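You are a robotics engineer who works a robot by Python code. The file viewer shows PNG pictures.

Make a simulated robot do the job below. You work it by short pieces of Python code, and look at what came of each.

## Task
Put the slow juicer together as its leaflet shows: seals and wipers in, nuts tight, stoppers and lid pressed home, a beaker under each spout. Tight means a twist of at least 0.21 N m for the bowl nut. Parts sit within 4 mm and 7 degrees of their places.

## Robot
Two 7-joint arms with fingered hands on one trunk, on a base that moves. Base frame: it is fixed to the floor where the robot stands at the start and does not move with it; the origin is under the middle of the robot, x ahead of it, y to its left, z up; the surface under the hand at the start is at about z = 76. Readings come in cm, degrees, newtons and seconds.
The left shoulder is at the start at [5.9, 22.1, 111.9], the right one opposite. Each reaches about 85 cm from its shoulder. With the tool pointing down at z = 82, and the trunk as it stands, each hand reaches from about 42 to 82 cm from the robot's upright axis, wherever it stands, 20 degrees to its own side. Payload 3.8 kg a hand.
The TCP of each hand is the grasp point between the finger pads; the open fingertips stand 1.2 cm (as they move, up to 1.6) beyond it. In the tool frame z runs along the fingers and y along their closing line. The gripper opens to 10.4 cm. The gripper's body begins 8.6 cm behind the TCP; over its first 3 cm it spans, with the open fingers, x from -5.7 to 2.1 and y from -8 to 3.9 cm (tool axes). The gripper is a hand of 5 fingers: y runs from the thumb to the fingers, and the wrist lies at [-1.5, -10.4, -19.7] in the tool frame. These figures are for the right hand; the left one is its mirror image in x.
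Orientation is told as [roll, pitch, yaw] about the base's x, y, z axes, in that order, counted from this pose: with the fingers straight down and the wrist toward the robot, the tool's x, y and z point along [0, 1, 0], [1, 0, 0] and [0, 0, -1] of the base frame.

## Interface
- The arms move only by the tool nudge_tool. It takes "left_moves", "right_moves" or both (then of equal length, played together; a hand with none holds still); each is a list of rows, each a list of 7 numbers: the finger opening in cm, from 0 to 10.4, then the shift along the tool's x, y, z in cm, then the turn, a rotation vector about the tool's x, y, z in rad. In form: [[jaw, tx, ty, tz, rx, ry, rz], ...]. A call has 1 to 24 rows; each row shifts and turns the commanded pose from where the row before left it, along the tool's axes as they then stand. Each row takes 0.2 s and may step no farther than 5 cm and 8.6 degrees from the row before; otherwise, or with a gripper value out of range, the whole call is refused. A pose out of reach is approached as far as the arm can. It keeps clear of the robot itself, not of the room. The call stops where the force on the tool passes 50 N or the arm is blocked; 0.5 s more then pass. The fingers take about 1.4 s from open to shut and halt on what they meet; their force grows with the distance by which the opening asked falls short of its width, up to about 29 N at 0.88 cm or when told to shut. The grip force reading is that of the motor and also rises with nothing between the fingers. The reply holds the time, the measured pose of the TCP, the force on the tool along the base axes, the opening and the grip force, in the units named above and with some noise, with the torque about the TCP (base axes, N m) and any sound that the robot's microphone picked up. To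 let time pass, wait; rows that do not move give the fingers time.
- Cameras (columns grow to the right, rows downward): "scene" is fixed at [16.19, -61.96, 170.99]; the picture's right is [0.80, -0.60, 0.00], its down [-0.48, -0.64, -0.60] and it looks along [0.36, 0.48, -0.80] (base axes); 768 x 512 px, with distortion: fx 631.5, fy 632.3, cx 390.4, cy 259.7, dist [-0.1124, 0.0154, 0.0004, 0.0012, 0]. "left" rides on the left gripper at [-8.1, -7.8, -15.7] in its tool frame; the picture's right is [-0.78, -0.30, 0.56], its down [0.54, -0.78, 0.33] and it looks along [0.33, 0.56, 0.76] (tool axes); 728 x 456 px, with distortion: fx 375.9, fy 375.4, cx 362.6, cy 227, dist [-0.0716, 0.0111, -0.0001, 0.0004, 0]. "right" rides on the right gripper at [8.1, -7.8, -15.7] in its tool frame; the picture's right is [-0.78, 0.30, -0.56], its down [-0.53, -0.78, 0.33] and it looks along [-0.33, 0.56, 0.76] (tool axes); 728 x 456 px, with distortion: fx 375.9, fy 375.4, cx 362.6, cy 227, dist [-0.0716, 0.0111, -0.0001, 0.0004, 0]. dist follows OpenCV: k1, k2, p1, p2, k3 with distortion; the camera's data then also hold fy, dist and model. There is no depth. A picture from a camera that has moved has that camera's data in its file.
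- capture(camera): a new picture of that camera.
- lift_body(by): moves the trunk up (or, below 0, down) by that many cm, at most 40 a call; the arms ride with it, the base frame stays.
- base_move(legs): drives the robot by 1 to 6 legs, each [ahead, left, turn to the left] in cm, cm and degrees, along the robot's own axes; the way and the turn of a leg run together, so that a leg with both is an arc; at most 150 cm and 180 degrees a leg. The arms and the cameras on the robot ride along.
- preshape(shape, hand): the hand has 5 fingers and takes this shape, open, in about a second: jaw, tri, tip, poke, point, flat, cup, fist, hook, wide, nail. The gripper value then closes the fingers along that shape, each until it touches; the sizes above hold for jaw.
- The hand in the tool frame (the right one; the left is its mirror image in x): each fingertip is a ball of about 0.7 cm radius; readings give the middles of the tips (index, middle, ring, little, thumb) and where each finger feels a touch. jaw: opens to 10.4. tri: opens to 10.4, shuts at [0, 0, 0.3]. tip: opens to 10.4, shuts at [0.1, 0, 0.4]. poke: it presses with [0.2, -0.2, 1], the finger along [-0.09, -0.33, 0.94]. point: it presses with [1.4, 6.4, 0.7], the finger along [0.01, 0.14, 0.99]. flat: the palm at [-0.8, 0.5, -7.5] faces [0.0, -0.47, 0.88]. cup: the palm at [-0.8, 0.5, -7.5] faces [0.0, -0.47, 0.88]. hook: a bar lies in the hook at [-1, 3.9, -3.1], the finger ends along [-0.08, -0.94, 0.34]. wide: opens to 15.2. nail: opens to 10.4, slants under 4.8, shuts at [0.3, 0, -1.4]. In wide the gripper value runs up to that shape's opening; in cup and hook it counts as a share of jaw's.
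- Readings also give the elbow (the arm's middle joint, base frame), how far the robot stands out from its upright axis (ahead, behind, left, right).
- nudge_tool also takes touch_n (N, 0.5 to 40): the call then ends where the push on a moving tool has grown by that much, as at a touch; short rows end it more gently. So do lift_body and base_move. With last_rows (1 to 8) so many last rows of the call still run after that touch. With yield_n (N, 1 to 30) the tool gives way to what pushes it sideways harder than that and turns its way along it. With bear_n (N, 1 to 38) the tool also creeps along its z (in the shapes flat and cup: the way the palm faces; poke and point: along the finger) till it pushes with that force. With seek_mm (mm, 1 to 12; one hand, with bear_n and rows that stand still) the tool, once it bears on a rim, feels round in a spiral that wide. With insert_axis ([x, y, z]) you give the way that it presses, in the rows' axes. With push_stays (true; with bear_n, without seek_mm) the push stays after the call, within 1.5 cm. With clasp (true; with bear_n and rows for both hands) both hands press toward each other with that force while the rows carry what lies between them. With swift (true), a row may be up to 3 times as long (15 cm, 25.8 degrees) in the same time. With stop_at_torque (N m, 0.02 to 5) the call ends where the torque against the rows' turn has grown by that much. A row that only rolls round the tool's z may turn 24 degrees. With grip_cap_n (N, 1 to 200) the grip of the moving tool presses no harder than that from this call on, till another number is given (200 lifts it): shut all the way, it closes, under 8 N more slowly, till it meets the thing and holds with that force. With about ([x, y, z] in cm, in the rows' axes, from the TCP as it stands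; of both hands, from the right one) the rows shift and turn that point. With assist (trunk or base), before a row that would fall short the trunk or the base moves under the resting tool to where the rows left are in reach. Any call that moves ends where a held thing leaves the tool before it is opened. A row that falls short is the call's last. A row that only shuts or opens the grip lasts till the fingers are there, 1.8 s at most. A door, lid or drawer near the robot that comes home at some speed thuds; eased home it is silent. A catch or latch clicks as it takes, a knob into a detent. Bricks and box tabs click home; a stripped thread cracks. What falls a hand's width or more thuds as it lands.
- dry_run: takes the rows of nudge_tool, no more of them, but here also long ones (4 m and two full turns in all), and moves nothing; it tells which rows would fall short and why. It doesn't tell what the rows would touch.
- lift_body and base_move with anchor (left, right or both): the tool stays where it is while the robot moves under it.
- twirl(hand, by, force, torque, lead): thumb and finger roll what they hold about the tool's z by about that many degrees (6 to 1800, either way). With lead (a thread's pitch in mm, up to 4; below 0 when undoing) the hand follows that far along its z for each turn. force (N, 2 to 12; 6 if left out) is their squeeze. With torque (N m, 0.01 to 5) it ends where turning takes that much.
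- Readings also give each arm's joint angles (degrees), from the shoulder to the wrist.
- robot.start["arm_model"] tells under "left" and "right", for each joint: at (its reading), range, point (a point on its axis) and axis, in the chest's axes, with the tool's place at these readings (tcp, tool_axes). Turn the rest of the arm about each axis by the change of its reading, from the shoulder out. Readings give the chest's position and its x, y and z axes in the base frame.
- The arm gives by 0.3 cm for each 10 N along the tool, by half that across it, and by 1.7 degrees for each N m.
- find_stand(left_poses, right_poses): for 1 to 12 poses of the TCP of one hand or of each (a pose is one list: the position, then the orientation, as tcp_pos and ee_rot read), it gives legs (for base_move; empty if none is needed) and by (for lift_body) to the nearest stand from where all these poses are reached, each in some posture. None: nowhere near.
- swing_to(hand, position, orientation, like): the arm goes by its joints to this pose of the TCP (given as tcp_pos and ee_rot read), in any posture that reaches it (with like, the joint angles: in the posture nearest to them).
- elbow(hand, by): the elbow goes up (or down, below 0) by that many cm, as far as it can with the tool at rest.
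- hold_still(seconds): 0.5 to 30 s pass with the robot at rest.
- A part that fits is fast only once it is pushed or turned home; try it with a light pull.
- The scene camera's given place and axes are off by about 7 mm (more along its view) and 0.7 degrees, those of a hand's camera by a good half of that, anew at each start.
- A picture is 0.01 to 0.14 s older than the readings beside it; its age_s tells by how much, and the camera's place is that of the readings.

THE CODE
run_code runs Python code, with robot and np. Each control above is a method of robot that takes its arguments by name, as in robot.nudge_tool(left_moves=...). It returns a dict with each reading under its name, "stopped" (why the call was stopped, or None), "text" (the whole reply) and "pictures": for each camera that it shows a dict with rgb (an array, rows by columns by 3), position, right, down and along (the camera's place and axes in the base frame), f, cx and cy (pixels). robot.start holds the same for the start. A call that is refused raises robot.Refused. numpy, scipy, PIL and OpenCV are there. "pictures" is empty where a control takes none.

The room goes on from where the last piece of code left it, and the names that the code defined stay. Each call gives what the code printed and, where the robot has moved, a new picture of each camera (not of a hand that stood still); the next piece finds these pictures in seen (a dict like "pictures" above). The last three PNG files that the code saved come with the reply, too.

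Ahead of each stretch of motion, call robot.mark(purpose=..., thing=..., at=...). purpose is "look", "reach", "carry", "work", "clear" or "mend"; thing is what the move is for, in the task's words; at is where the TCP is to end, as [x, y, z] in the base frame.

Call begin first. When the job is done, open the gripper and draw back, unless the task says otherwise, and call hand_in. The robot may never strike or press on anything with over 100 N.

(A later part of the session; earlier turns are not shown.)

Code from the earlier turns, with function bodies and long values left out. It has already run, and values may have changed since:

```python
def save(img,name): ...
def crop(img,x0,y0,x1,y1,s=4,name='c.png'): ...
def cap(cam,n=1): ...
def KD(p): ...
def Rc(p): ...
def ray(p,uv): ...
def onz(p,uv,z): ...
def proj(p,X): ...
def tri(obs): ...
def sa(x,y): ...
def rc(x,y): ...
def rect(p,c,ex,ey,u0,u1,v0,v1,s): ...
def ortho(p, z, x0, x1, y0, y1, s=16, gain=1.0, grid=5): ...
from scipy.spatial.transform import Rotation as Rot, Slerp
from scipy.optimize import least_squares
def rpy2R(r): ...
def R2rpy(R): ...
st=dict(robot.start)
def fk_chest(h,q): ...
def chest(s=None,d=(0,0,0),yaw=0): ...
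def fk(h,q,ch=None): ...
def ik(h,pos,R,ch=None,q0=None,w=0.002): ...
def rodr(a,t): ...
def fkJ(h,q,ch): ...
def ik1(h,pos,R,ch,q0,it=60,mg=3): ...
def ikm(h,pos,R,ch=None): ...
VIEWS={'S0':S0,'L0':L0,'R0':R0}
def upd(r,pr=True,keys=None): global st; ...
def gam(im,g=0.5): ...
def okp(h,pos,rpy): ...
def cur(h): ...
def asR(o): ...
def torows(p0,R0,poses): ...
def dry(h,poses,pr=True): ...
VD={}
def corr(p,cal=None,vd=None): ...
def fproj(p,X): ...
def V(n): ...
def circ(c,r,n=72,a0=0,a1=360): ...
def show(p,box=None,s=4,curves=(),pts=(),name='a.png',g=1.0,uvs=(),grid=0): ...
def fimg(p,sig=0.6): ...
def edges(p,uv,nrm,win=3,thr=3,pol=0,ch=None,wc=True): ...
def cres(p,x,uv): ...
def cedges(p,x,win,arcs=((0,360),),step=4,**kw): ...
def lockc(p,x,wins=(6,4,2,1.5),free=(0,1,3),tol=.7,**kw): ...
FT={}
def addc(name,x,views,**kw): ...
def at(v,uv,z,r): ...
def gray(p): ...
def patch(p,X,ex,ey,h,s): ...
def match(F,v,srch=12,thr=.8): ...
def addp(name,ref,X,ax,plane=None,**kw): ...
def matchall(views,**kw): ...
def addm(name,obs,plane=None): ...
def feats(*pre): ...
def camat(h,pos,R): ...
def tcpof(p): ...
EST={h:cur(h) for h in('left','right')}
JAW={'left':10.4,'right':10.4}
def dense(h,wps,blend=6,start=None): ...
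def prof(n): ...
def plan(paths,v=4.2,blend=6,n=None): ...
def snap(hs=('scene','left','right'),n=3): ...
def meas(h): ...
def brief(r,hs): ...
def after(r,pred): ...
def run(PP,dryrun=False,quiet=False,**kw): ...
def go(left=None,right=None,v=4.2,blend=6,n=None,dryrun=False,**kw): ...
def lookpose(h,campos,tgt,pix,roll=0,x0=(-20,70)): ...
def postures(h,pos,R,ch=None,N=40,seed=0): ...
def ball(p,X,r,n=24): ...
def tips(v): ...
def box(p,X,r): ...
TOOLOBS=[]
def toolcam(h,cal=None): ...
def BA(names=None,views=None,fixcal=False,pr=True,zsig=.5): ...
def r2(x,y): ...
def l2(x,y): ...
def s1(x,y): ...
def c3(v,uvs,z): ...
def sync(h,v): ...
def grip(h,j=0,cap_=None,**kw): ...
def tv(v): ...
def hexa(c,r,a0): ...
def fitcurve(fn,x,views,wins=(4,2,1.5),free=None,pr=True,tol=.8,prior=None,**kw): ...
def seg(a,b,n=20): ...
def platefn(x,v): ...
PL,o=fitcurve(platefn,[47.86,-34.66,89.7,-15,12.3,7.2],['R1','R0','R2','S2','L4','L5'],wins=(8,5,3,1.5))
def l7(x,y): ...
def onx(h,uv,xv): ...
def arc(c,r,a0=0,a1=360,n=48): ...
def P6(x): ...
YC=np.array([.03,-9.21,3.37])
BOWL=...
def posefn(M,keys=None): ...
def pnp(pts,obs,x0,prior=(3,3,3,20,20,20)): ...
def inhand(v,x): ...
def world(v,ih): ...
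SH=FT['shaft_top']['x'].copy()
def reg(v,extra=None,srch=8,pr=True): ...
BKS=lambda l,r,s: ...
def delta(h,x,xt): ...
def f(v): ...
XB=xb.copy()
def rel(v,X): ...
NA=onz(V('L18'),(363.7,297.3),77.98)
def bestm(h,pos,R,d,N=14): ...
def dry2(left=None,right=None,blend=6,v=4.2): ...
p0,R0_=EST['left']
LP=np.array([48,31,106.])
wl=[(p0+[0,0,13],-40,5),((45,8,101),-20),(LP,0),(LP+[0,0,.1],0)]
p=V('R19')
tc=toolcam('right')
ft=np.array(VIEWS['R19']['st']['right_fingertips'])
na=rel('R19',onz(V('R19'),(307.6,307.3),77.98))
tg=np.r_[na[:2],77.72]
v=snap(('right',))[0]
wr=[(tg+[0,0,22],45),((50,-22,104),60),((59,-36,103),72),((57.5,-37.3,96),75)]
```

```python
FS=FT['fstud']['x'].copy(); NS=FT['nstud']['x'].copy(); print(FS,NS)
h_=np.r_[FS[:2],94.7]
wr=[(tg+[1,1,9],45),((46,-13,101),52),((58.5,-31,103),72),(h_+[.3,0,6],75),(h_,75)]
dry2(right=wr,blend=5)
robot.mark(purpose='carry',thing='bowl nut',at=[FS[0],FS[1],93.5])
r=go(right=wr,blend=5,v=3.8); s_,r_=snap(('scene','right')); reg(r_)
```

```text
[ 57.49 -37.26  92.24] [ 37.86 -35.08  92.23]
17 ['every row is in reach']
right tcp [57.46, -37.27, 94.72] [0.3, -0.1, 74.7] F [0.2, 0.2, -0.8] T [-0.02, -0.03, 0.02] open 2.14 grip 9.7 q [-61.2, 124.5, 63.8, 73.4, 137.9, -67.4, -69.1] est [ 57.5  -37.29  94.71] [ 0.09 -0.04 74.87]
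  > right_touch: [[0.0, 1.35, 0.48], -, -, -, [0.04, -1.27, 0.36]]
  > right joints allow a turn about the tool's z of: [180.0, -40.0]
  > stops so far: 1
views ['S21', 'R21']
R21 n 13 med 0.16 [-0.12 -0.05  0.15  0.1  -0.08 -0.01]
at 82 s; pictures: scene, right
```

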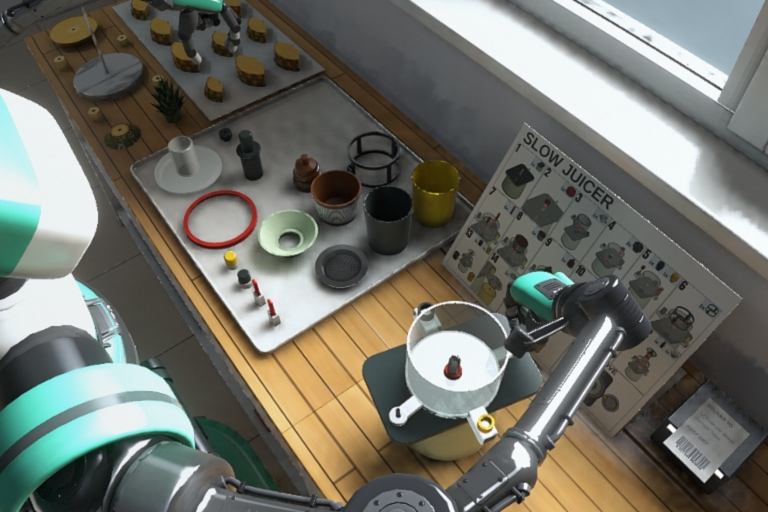

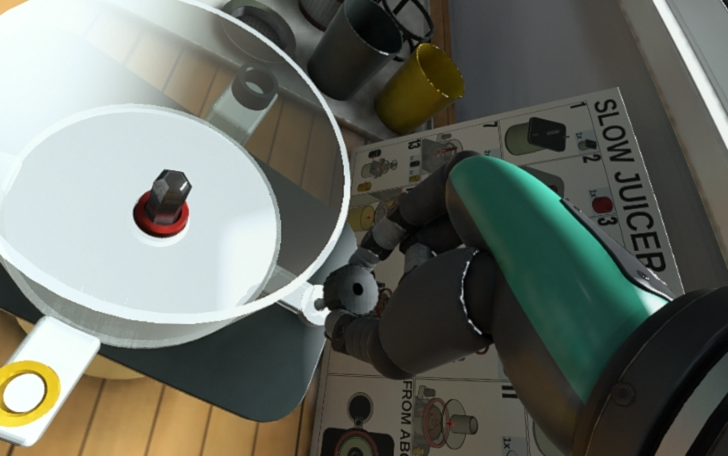

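```python
show(V('R21'),(130,155,210,250),10,pts=[SH],curves=[hexa(SH,.42,15)],name='b.png',g=.7,grid=10)
NUT={'top':arc((0,0,0),1.29,0,360,40),'hole':arc((0,0,0),.3,0,360,16)}
def nutfit(v,x0=(0.05,0,.3)):
    t=tv(v)
    def fn(x,_):
        p,R=P6(x); return [m@R.T+p for m in(arc((0,0,0),.3,0,360,16),arc((0,0,0),1.28,95,275,24),arc((0,0,-1.25),1.28,-60,50,14))]
    return fitcurve(fn,list(x0)+[0,0,0],{'t':t},wins=(3,2,1.5),free=(0,1,3,4),thr=1.5),fn
(xn,o),fn=nutfit('R21')
p,R=tcpof(VIEWS['R21']); nt=p+R@(xn[:3]*[1,-1,-1]); print('tcp',p,'nut top',nt,'stud',FS)
show(tv('R21'),(290,250,400,340),10,curves=fn(xn,0),name='c.png',g=.5)
show(V('R21'),(290,250,400,340),10,curves=[circ(FS,.3,12),circ(np.r_[FS[:2],90.83],.3,12),circ(np.r_[FS[:2],90.83],1.21,36)],name='a.png',g=.7)
```

```text
t 43 54 0.33
[ 0.04  0.01  0.3  -1.86 -2.6   0.  ]
tcp [ 57.5  -37.25  94.59] nut top [ 57.46 -37.25  94.89] stud [ 57.49 -37.26  92.24]
at 82 s; pictures: b.png, c.png, a.png
```

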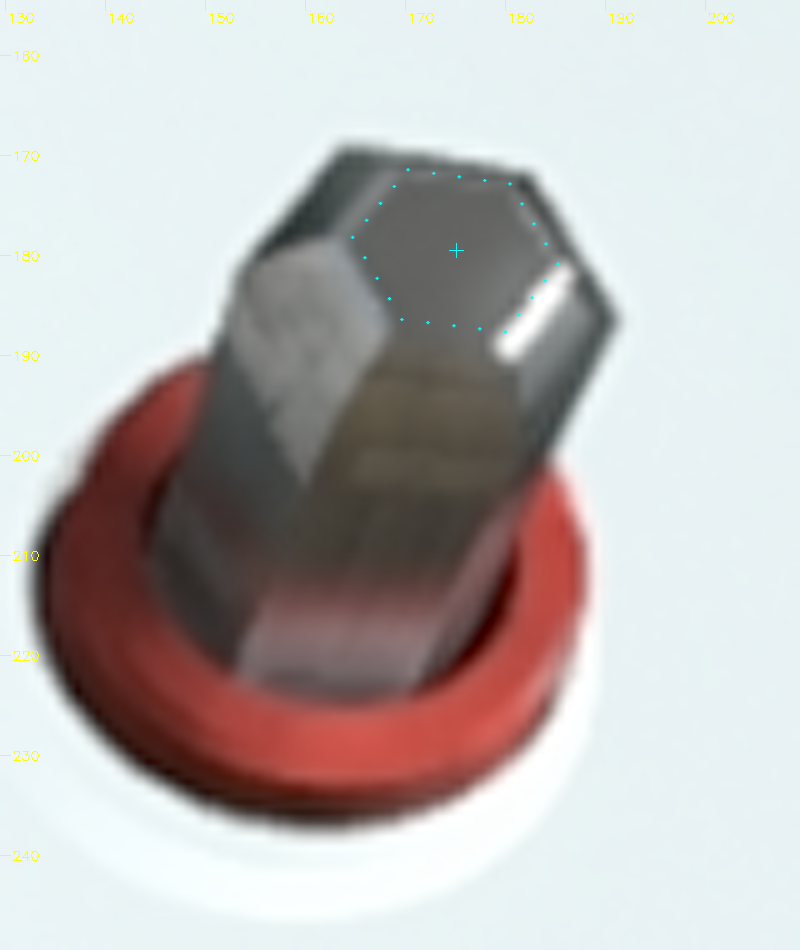

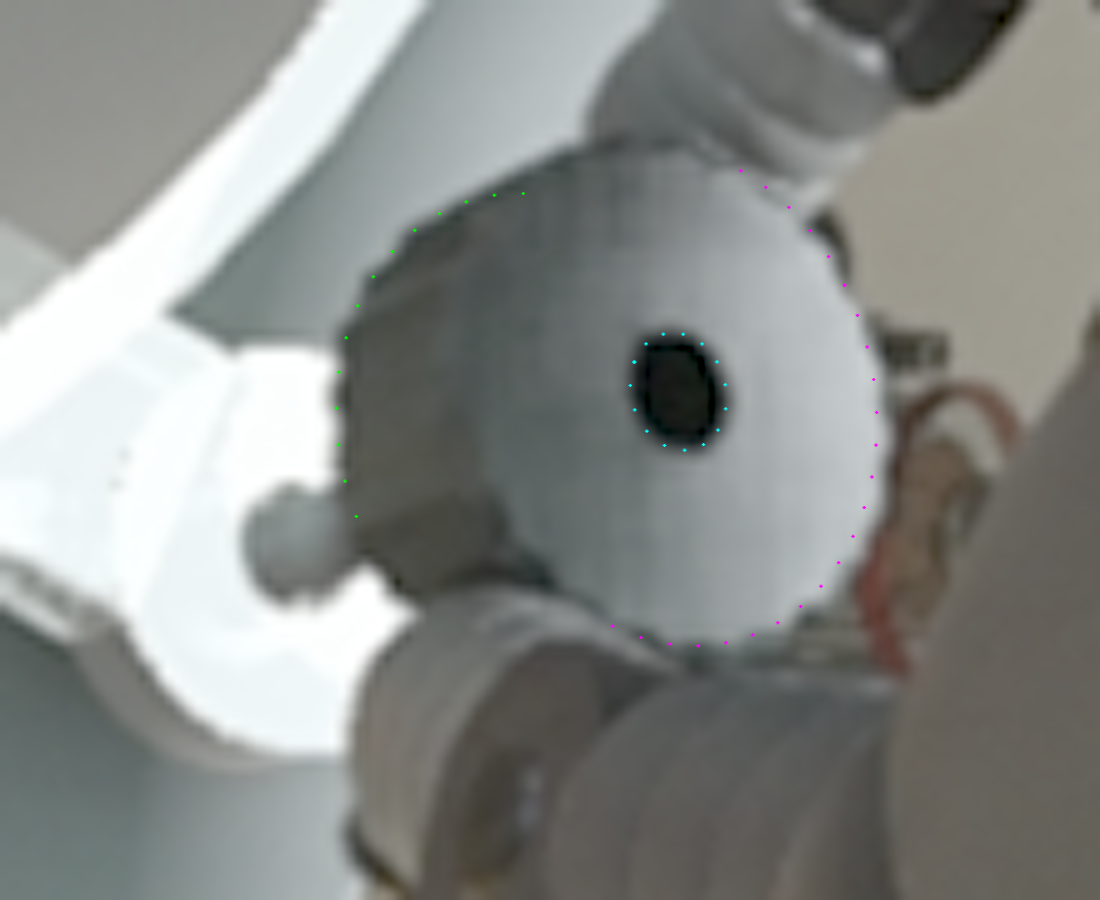

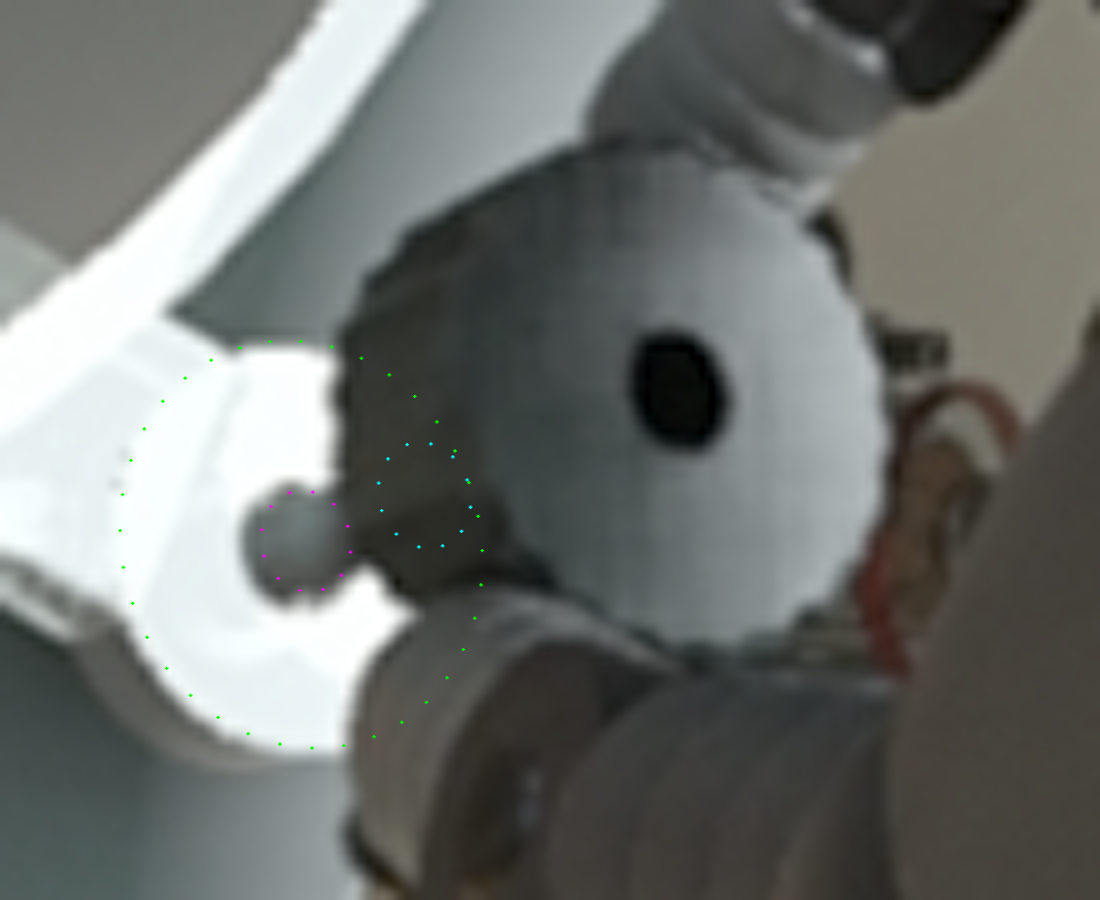

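```python
p0,R0_=EST['right']
r=go(right=[(p0+[.03,0,-2.1],R0_)],n=9,touch_n=3)
r_=snap(('right',))[0]; reg(r_)
(xn,o),fn=nutfit(r_); p,R=tcpof(VIEWS[r_]); nt=p+R@(xn[:3]*[1,-1,-1]); print('tcp',p,'nut top',nt,'bottom z',nt[2]-2.03,'stud',FS)
show(V(r_),(290,250,400,340),8,curves=[circ(np.r_[FS[:2],90.83],.3,12),circ(np.r_[FS[:2],90.83],1.21,36)],name='a.png',g=.7)
```

```text
right tcp [57.6, -37.25, 92.83] [0.3, -0.2, 74.6] F [-0.2, 0.0, 2.1] T [0.02, -0.01, 0.02] open 2.14 grip 10.0 q [-61.5, 125.2, 60.5, 73.1, 140.1, -64.8, -71.4] est [ 57.54 -37.31  92.78] [ 0.19 -0.17 74.62]
  > right_touch: [[-0.07, 1.42, 0.48], -, -, -, [-0.02, -1.3, 0.31]]
  > right joints allow a turn about the tool's z of: [170.0, -40.0]
  > stops so far: 1
  > stopped in row 9 (right hand): the force on the tool changed by as much as was asked; the commanded pose now lies on the row's line, as far along as the tool got
views ['R22']
R22 n 16 med 0.14 [ 0.03 -0.02  0.15  0.1   0.    0.09]
   t 43 54 0.27
[ 0.01  0.01  0.3  -3.66 -1.87  0.  ]
tcp [ 57.55 -37.25  92.65] nut top [ 57.54 -37.26  92.95] bottom z 90.92342191865376 stud [ 57.49 -37.26  92.24]
at 84 s; pictures: scene, right, a.png
```

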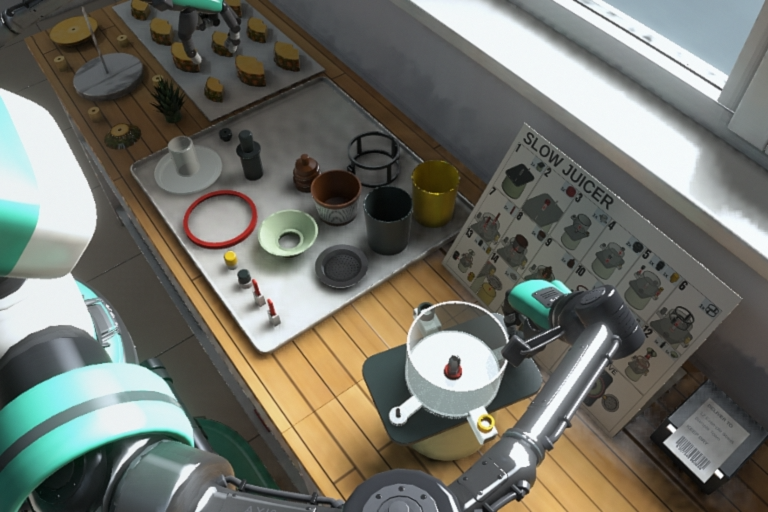

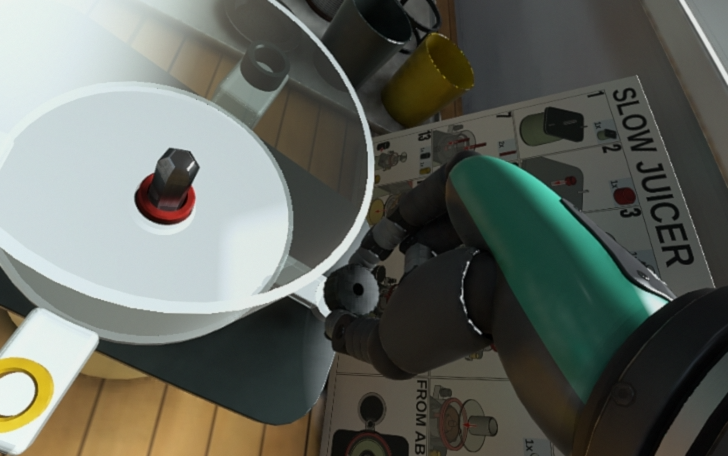

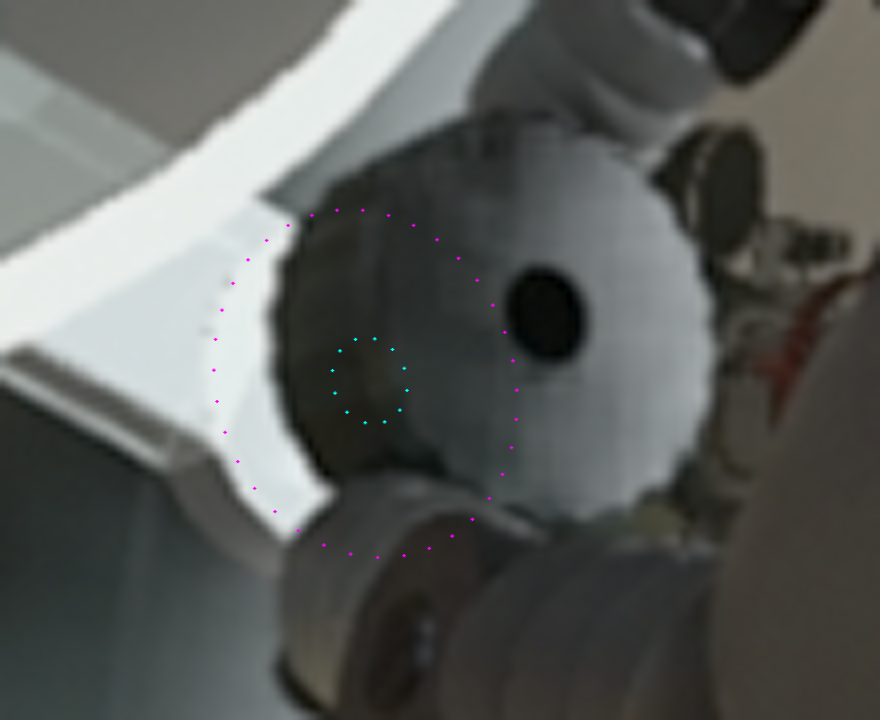

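```python
robot.mark(purpose='work',thing='bowl nut',at=EST['right'][0].tolist())
r=robot.twirl(hand='right',by=720,force=9,torque=0.27,lead=1.0)
after(r,{'right':(None,None)}); print(r['text']); JAW['right']=r['right_opening']
```

```text
t: 118.5
left_tcp_pos: [48.49, 31.04, 105.97]
left_ee_rot: [0.0, -0.2, -0.4]
left_wrist_force: [-0.2, -1.0, 0.3]
left_ft_torque: [0.0, 0.02, -0.02]
left_opening: 4.9
left_finger_force: 0.1
left_shape: tri
left_fingertips: [[-0.84, 3.17, 0.36], [0.89, 3.28, 0.43], [2.47, -0.72, -5.52], [3.66, -0.74, -6.17], [-0.09, -3.29, 0.26]]
left_joint angles: [97.2, 88.8, -65.3, 111.8, 83.8, -76.5, 23.1]
left_elbow: [9.0, 42.81, 113.8]
right_tcp_pos: [57.52, -37.31, 92.7]
right_ee_rot: [0.3, -0.1, 74.6]
right_wrist_force: [0.2, 0.0, 0.0]
right_ft_torque: [0.02, 0.01, -0.02]
right_opening: 2.56
right_finger_force: 0.1
right_shape: tip
right_fingertips: [[0.99, 2.06, 0.43], [-0.73, -0.35, -5.08], [-2.47, -0.63, -5.75], [-3.7, -0.72, -6.5], [-0.81, -2.14, 0.24]]
right_joint angles: [-61.7, 125.2, 60.5, 73.1, 140.1, -64.6, -71.6]
right_elbow: [24.29, -53.23, 117.26]
trunk travel left (down, up): [-20.6, 25.1]
robot x, y, heading: [0.04, -8.78, -0.2]
stands out: [64.2, 31.6, 57.5, 51.3]
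chest position: [1.76, -8.52, 113.24]
chest axes: [[0.9863, -0.0001, -0.1648], [0.0001, 1.0, 0.0], [0.1648, 0.0, 0.9863]]
stops so far: 1
fingers rolled: 725.0
strokes: 17
at 119 s; pictures: scene, right
```

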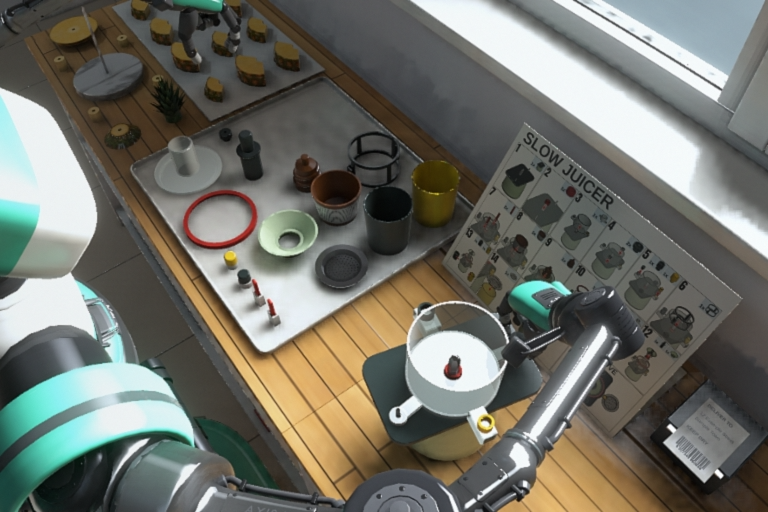

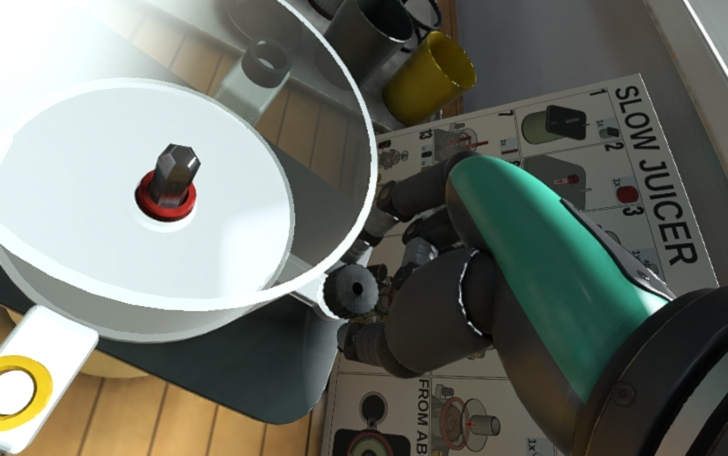

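```python
r_=snap(('right',),5)[0]; reg(r_)
def regb(v,pr=True):
    "refine view v on the bowl rim, shaft top and leaflet"
    obs=[]
    for k,F in FT.items():
        if F['type']=='p' and 'ax' in F and 'sd' in F and len(F['obs'])>=2:
            u=match(F,v,srch=6)
            if u is not None: obs.append((F['x'],u))
    d=VD.get(v,np.zeros(6)).copy(); p,R=P6(XB); rim=np.r_[p+R@[0,0,8.38],6.63]
    for w in(4,2,1.5):
        q=corr(VIEWS[v],None,d); e=cedges(q,rim,w,pol=-1,thr=4); e2=cedges(q,rim-[0,0,0,.32],w,pol=1,thr=4)
        def f(d):
            q=corr(VIEWS[v],None,d); o=[d/.1]
            if len(e): o.append(cres(q,rim,e)/.9)
            if len(e2): o.append(cres(q,rim-[0,0,0,.32],e2)/.9)
            if obs: o.append(((fproj(q,np.array([a for a,b in obs]))-np.array([b for a,b in obs]))/.3).ravel())
            return np.concatenate(o)
        d=least_squares(f,d,loss='cauchy',f_scale=1.5).x
    VD[v]=d
    if pr: print(v,len(obs),len(e),len(e2),d)
def nutz(v,S,z0):
    x,uv,q=lockc(V(v),[S[0],S[1],z0,.3],wins=(4,3,2),step=15,pol=1,free=(0,1)); u=fproj(V(v),x[None,:3])[0]
    zz=np.linspace(z0-1,z0+1,401); e=np.linalg.norm(fproj(V(v),np.c_[np.full(401,S[0]),np.full(401,S[1]),zz])-u,axis=1); print(v,'hole px',u,'z on the stud axis',zz[e.argmin()].round(3),'miss px',e.min().round(2),q); return u
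for v in('R22',r_): regb(v); nutz(v,FS,92.9)
a=show(V('R22'),(290,240,420,350),6,name=None,g=.6); b=show(V(r_),(290,240,420,350),6,name=None,g=.6); save(np.hstack([a,b]),'a.png')
```

```text
views ['R23']
R23 n 16 med 0.13 [-0.04  0.02  0.15  0.04 -0.05  0.06]
R22 16 48 48 [ 0.15 -0.01  0.04  0.17 -0.23  0.14]
R22 hole px [357.82 288.91] z on the stud axis 93.07 miss px 0.83 (24, 24, 0.07)
R23 17 48 47 [ 0.03  0.03  0.07  0.11 -0.2   0.09]
R23 hole px [357.2 288.2] z on the stud axis 92.8 miss px 0.86 (24, 24, 0.17)
at 119 s; pictures: a.png
```

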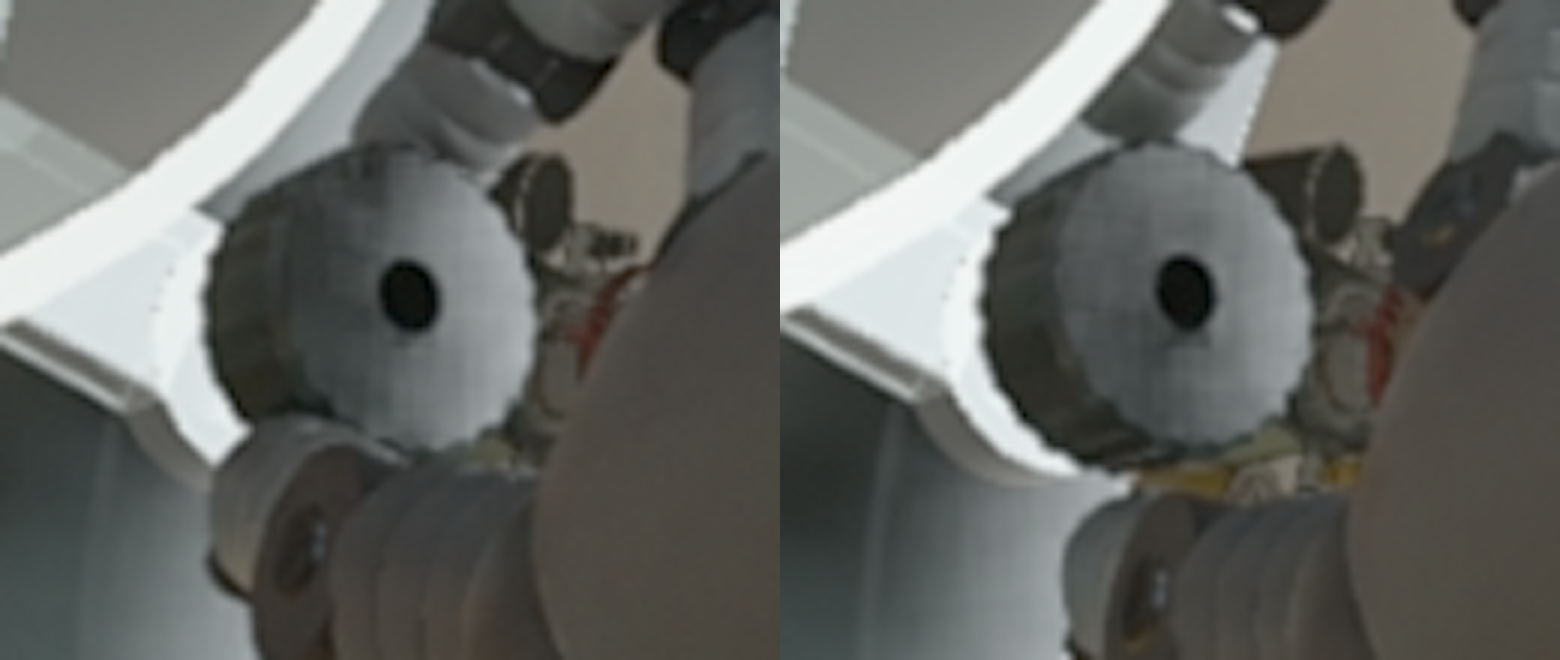

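```python
def tw(h,by,**kw):
    r=robot.twirl(hand=h,by=by,**kw); after(r,{h:(None,None)}); brief(r,[h]); JAW[h]=r[h+'_opening']; print('t',r['t'],r[h+'_fingertips']); return r
r=tw('right',720,force=9,torque=0.27,lead=1.0)
r_=snap(('right',),5)[0]; reg(r_); regb(r_); nutz(r_,FS,92.7)
```

```text
right tcp [58.01, -38.56, 92.51] [1.1, 1.5, -32.6] F [-0.1, 0.1, 1.0] T [-0.02, 0.02, 0.01] open 0.0 grip 8.9 q [-33.8, 135.5, 30.3, 104.1, 77.4, -55.0, 90.4] est [ 57.99 -38.57  92.5 ] [  1.06   1.49 -32.6 ]
  > left_mean force: [-0.17, -0.23, 0.0]
  > right_mean force: [-0.06, 0.03, 0.12]
  > stops so far: 1
  > fingers rolled: 512.0
  > strokes: 13
  > stopped: the grip shut on nothing
t 166.7 [[0.26, 0.37, 0.46], [-0.83, -0.3, -5.75], [-2.48, -0.47, -6.49], [-3.7, -0.5, -6.98], [-0.04, -0.6, 0.33]]
views ['R24']
R24 n 22 med 0.18 [-0.08  0.02  0.13 -0.01 -0.04  0.03]
R24 22 4 2 [-0.1   0.06  0.12  0.05 -0.01  0.07]
R24 hole px [335.23 299.59] z on the stud axis 92.47 miss px 1.48 (7, 13, 0.2)
at 167 s; pictures: scene, right
```

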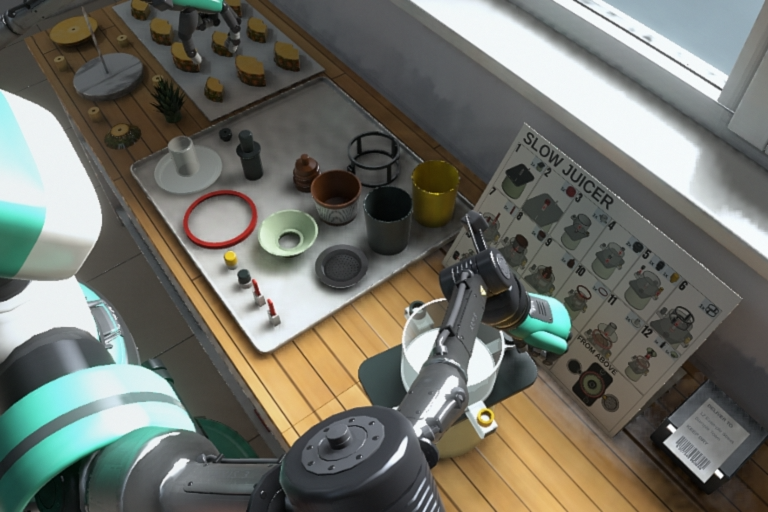

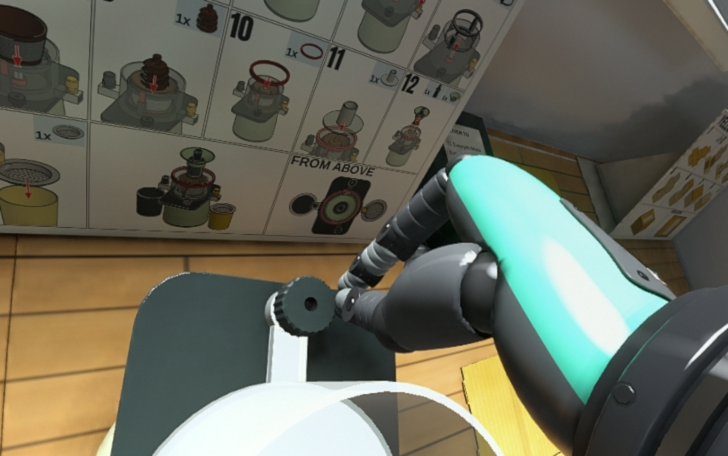

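```python
print(r['text'])
s_=snap(('scene',),5)[0]; print(s_)
show(V(s_),(350,280,560,470),6,curves=posefn(BOWL,['rimfull','col'])(XB,0)+platefn(PL,'R2'),name='a.png',g=.8,grid=10)
show(V('R24'),(100,220,520,456),3.4,curves=posefn(BOWL,['rimfull','faro'])(XB,0)+platefn(PL,'R2'),name='b.png',g=.8,grid=20)
l_=snap(('left',))[0]
```

```text
t: 166.7
left_tcp_pos: [48.49, 31.04, 105.97]
left_ee_rot: [0.0, -0.2, -0.4]
left_wrist_force: [0.3, -0.1, -0.1]
left_mean force: [-0.17, -0.23, 0.0]
left_ft_torque: [-0.03, 0.01, 0.04]
left_opening: 4.9
left_finger_force: 0.1
left_shape: tri
left_fingertips: [[-0.84, 3.17, 0.36], [0.89, 3.28, 0.43], [2.47, -0.72, -5.52], [3.66, -0.74, -6.17], [-0.09, -3.29, 0.26]]
left_joint angles: [97.8, 88.7, -64.8, 111.8, 84.2, -77.3, 23.0]
left_elbow: [9.21, 42.77, 113.32]
right_tcp_pos: [58.01, -38.56, 92.51]
right_ee_rot: [1.1, 1.5, -32.6]
right_wrist_force: [-0.1, 0.1, 1.0]
right_mean force: [-0.06, 0.03, 0.12]
right_ft_torque: [-0.02, 0.02, 0.01]
right_opening: 0.0
right_finger_force: 8.9
right_shape: tip
right_fingertips: [[0.26, 0.37, 0.46], [-0.83, -0.3, -5.75], [-2.48, -0.47, -6.49], [-3.7, -0.5, -6.98], [-0.04, -0.6, 0.33]]
right_joint angles: [-33.8, 135.5, 30.3, 104.1, 77.4, -55.0, 90.4]
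right_elbow: [22.94, -50.08, 126.42]
trunk travel left (down, up): [-20.2, 25.4]
robot x, y, heading: [0.04, -8.78, -0.2]
stands out: [62.5, 31.6, 57.5, 49.5]
chest position: [1.98, -8.64, 112.81]
chest axes: [[0.9854, -0.0001, -0.1704], [0.0001, 1.0, 0.0], [0.1704, 0.0, 0.9854]]
stops so far: 1
fingers rolled: 512.0
strokes: 13
stopped: the grip shut on nothing
views ['S25']
S25
views ['L26']
at 167 s; pictures: a.png, b.png
```

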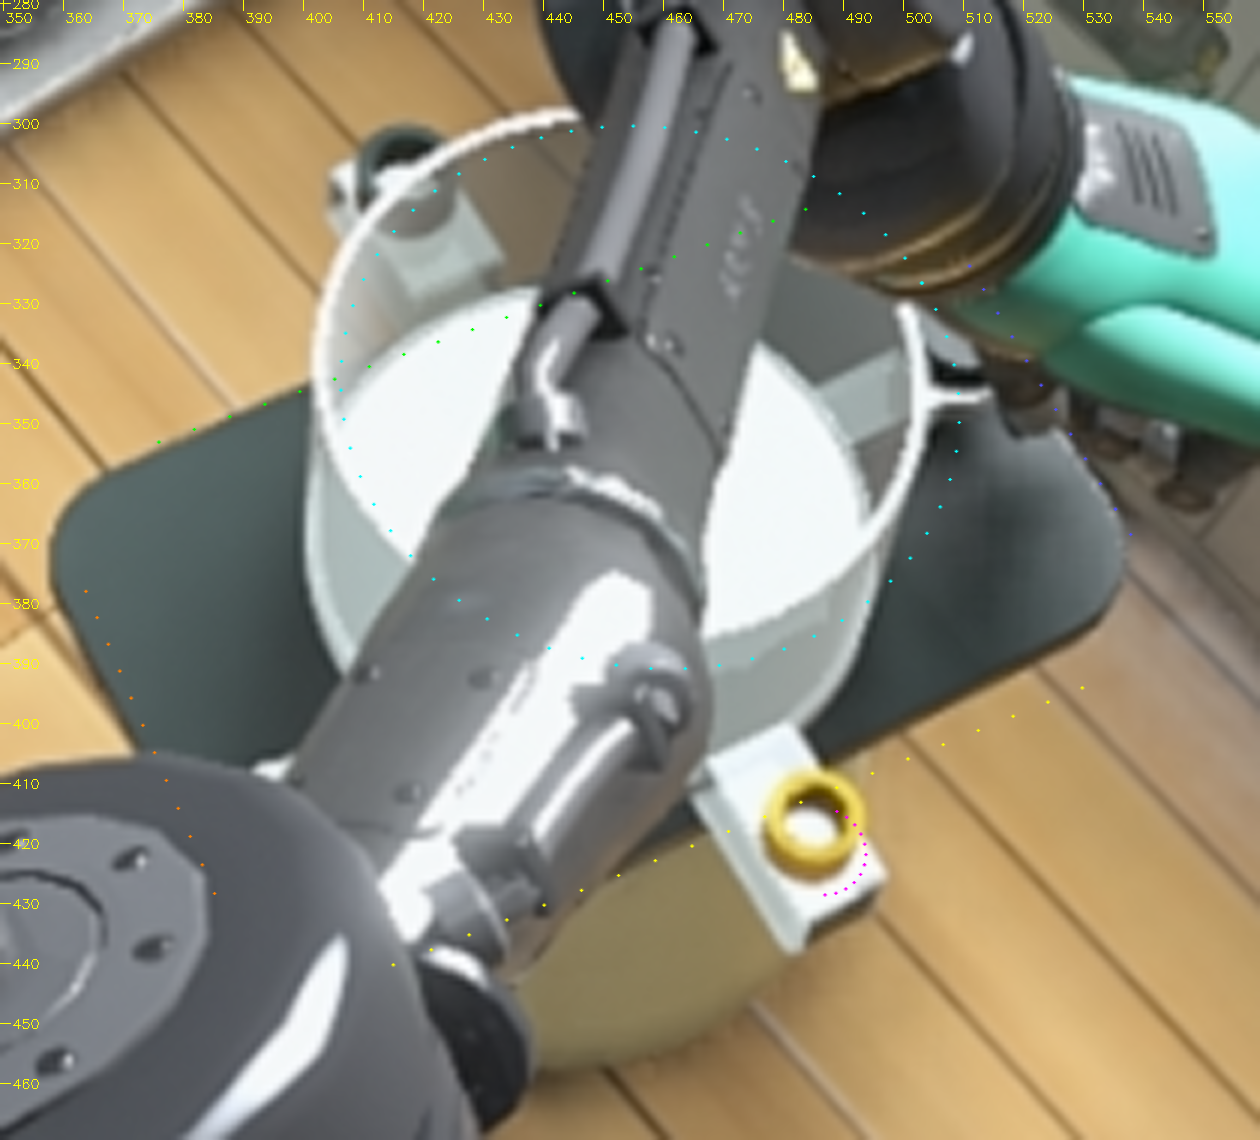

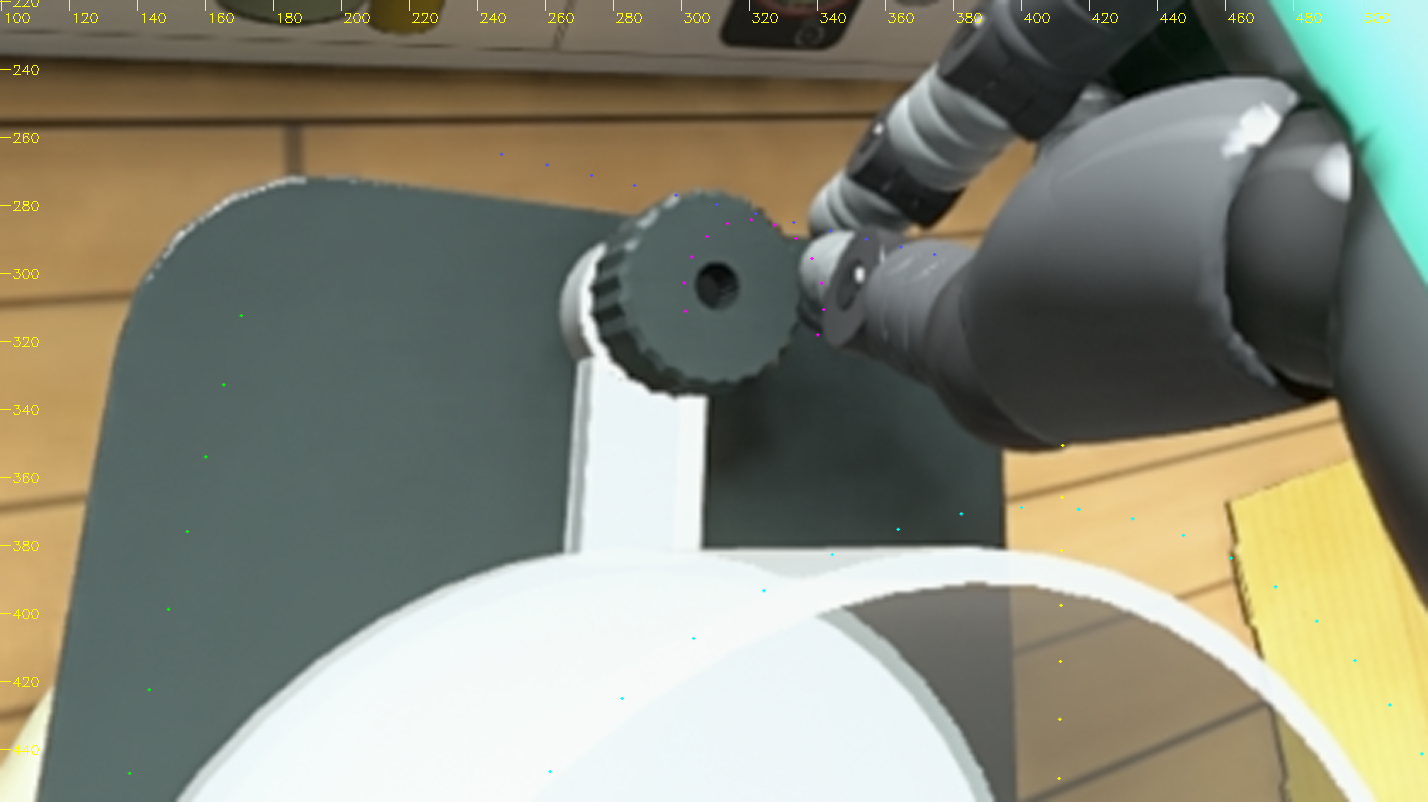

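```python
PL0=PL.copy(); XB0=XB.copy(); SH0=SH.copy(); FS0=FS.copy(); NS0=NS.copy()
def JT(j):
    "rigid move of the juicer: j=(dx,dy,dyaw) about the first shaft position"
    R=Rot.from_euler('z',j[2],degrees=True).as_matrix(); c=np.r_[SH0[:2],0]
    return lambda P_:(np.array(P_)-c)@R.T+c+[j[0],j[1],0]
def setJ(j):
    global JJ,SH,FS,NS,XB,PL
    JJ=np.array(j,float); T=JT(j); SH,FS,NS=T(SH0),T(FS0),T(NS0); XB=XB0.copy(); XB[:3]=T(XB0[:3]); XB[5]+=j[2]; PL=PL0.copy(); PL[:3]=T(PL0[:3]); PL[3]+=j[2]
    print('J',JJ,'shaft',SH,'far',FS,'near',NS,'yaw',XB[5])
BOWL['colfull']=arc(YC,1.0,0,360,20)
def platec():
    cx,cy,z,th,a,b=PL0; R=Rot.from_euler('z',th,degrees=True).as_matrix(); T=lambda P_:P_@R.T+[cx,cy,z]
    return {'left':T(seg([-a+3,b,0],[a-3,b,0])),'right':T(seg([-a+3,-b,0],[a-3,-b,0])),'near':T(seg([-a,-b+3,0],[-a,b-3,0],12)),'far':T(seg([a,-b+3,0],[a,b-3,0],12))}
JM=platec(); p,R=P6(XB0); JM.update({k:v@R.T+p for k,v in BOWL.items()})
def jfn(keys): return lambda j,v:[JT(j)(JM[k]) for k in keys[v]]
reg('R24')
f_=onz(V('R24'),(310.6,303.4),92.65); c_=onz(V('S25'),(485.2,415.3),93.46); print(f_,c_)
yc0=p+R@YC
j=least_squares(lambda j:np.r_[(JT(j)(FS0)-f_)[:2],(JT(j)(yc0)-c_)[:2]],[0,0,0]).x; print(j)
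K={'S25':['rimfull','colfull','left','near'],'R24':['left','right','far','rimfull']}
j,o=fitcurve(jfn(K),j,list(K),wins=(4,3,2,1.5),thr=3); setJ(j)
show(V('S25'),(350,280,560,470),5,curves=jfn(K)(j,'S25'),name='a.png',g=.8)
show(V('R24'),(100,220,520,456),3.4,curves=jfn(K)(j,'R24')+[circ(np.r_[FS[:2],z],1.3,24) for z in(92.65,91.4)],name='b.png',g=.8)
nutz('R24',FS,92.7)
```

```text
R24 n 22 med 0.17 [-0.09  0.02  0.13 -0.01 -0.03  0.03]
[ 57.48 -35.82  92.65] [ 45.95 -43.03  93.46]
[-0.15  0.8   3.83]
   S25 68 112 0.38
   R24 22 112 0.27
[-0.25  0.69  4.97]
J [-0.25  0.69  4.97] shaft [ 47.62 -33.94  94.51] far [ 57.43 -35.73  92.24] near [ 37.68 -35.26  92.23] yaw -9.795412309818662
R24 hole px [310.4  303.71] z on the stud axis 92.82 miss px 0.43 (24, 24, 0.09)
at 167 s; pictures: a.png, b.png
```

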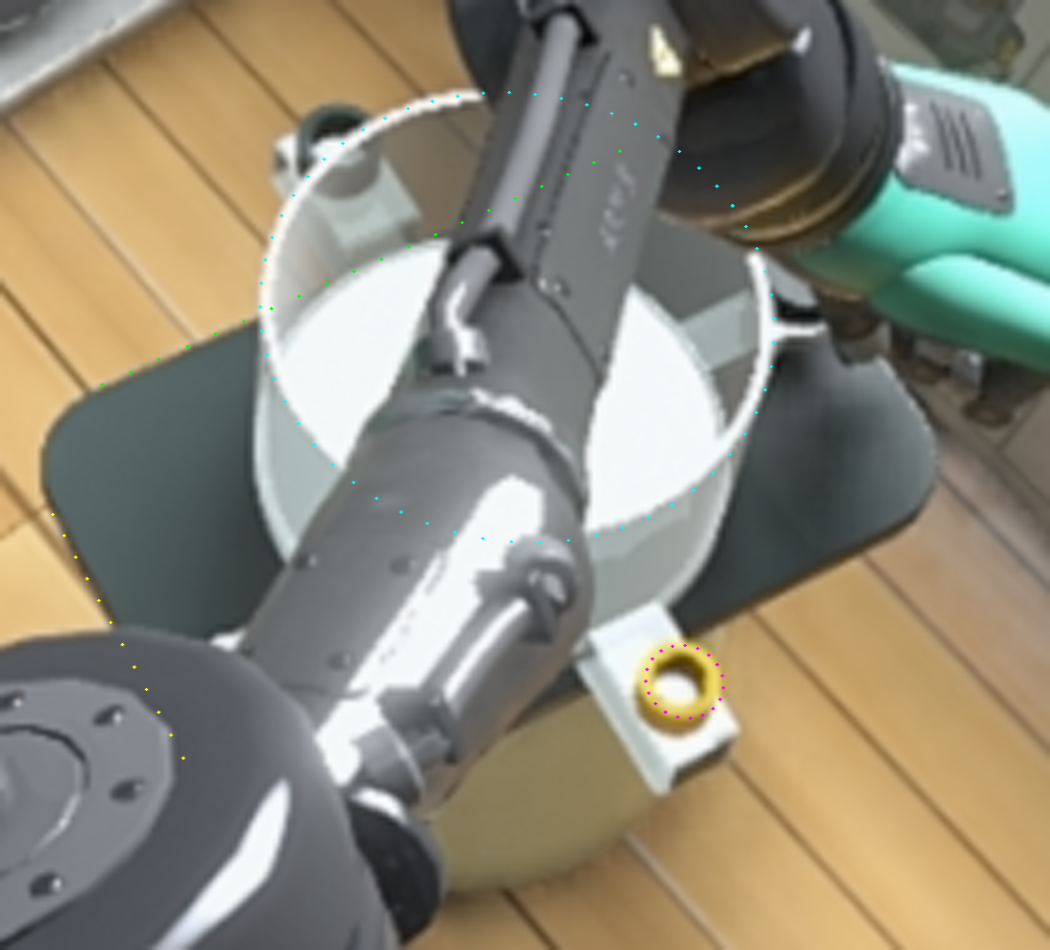

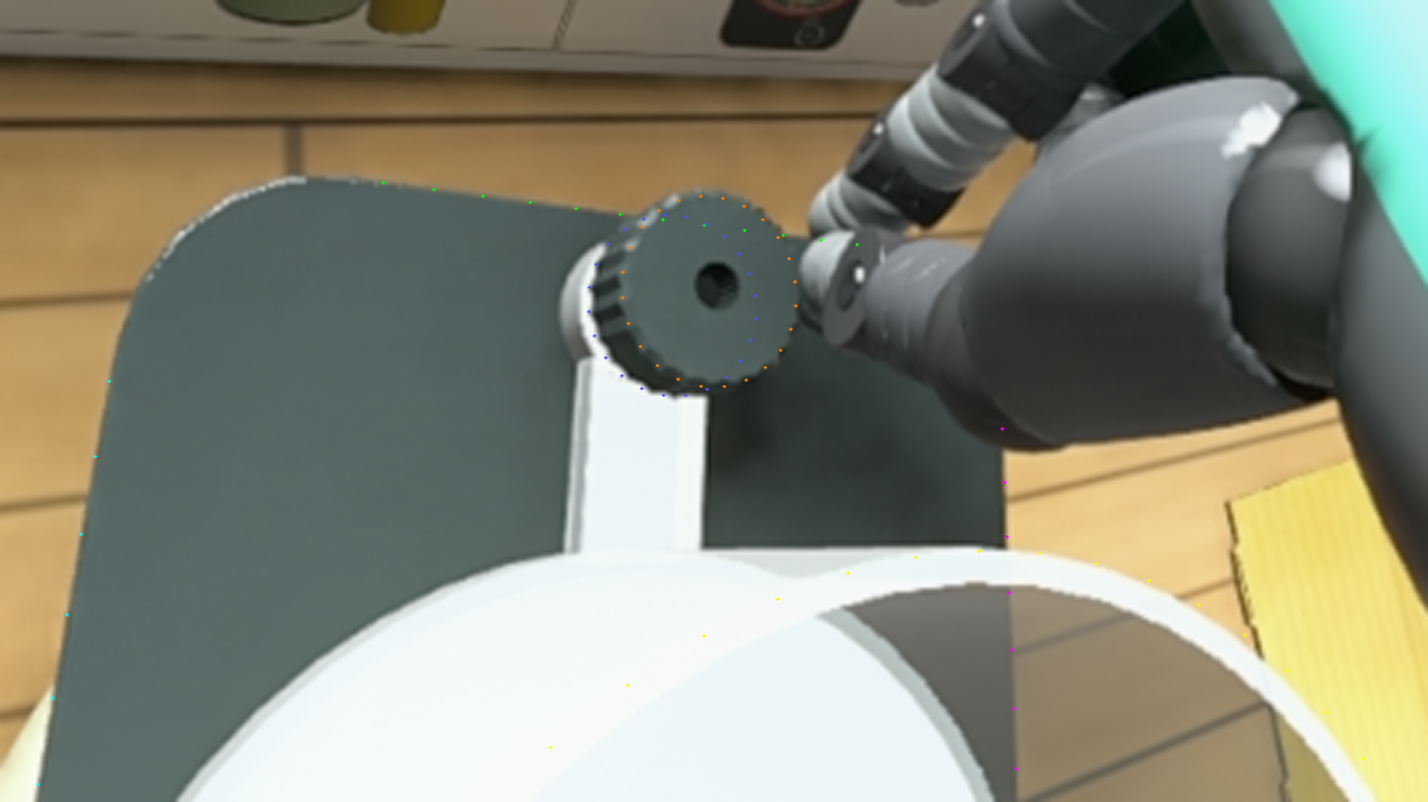

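```python
nf=rel('R24',onz(V('R24'),(310.4,303.7),92.75)); print(nf)
wr=[((59.3,-39.3,95.3),-28,1.5),((61,-37,96.3),60,3.5),((59,-36,96),100,4),(np.r_[nf[:2],94.8],104,4)]
dry2(right=wr+[(np.r_[nf[:2],92.5],104),(np.r_[nf[:2],92.5],66)],blend=2)
robot.mark(purpose='mend',thing='bowl nut',at=[nf[0],nf[1],92.5])
r=go(right=wr,blend=3); s_,r_=snap(('scene','right')); reg(r_)
show(V(r_),(260,220,420,380),6,curves=[circ(np.r_[FS[:2],z],1.3,24) for z in(92.75,)],name='a.png',g=.6,grid=20)
```

```text
[ 57.45 -35.75  92.84]
26 ['every row is in reach']
right tcp [57.3, -35.68, 94.81] [-0.2, -0.4, 103.9] F [1.2, 0.4, 0.7] T [0.0, 0.01, 0.0] open 3.91 grip 0.1 q [-67.5, 136.4, 68.8, 56.5, 141.9, -88.0, -95.7] est [ 57.4  -35.74  94.8 ] [ -0.08  -0.14 103.94]
  > right joints allow a turn about the tool's z of: [200.0, -10.0]
  > stops so far: 1
views ['S27', 'R27']
R27 n 4 med 0.25 [-0.06 -0.02  0.11  0.04 -0.03  0.02]
at 171 s; pictures: scene, right, a.png
```

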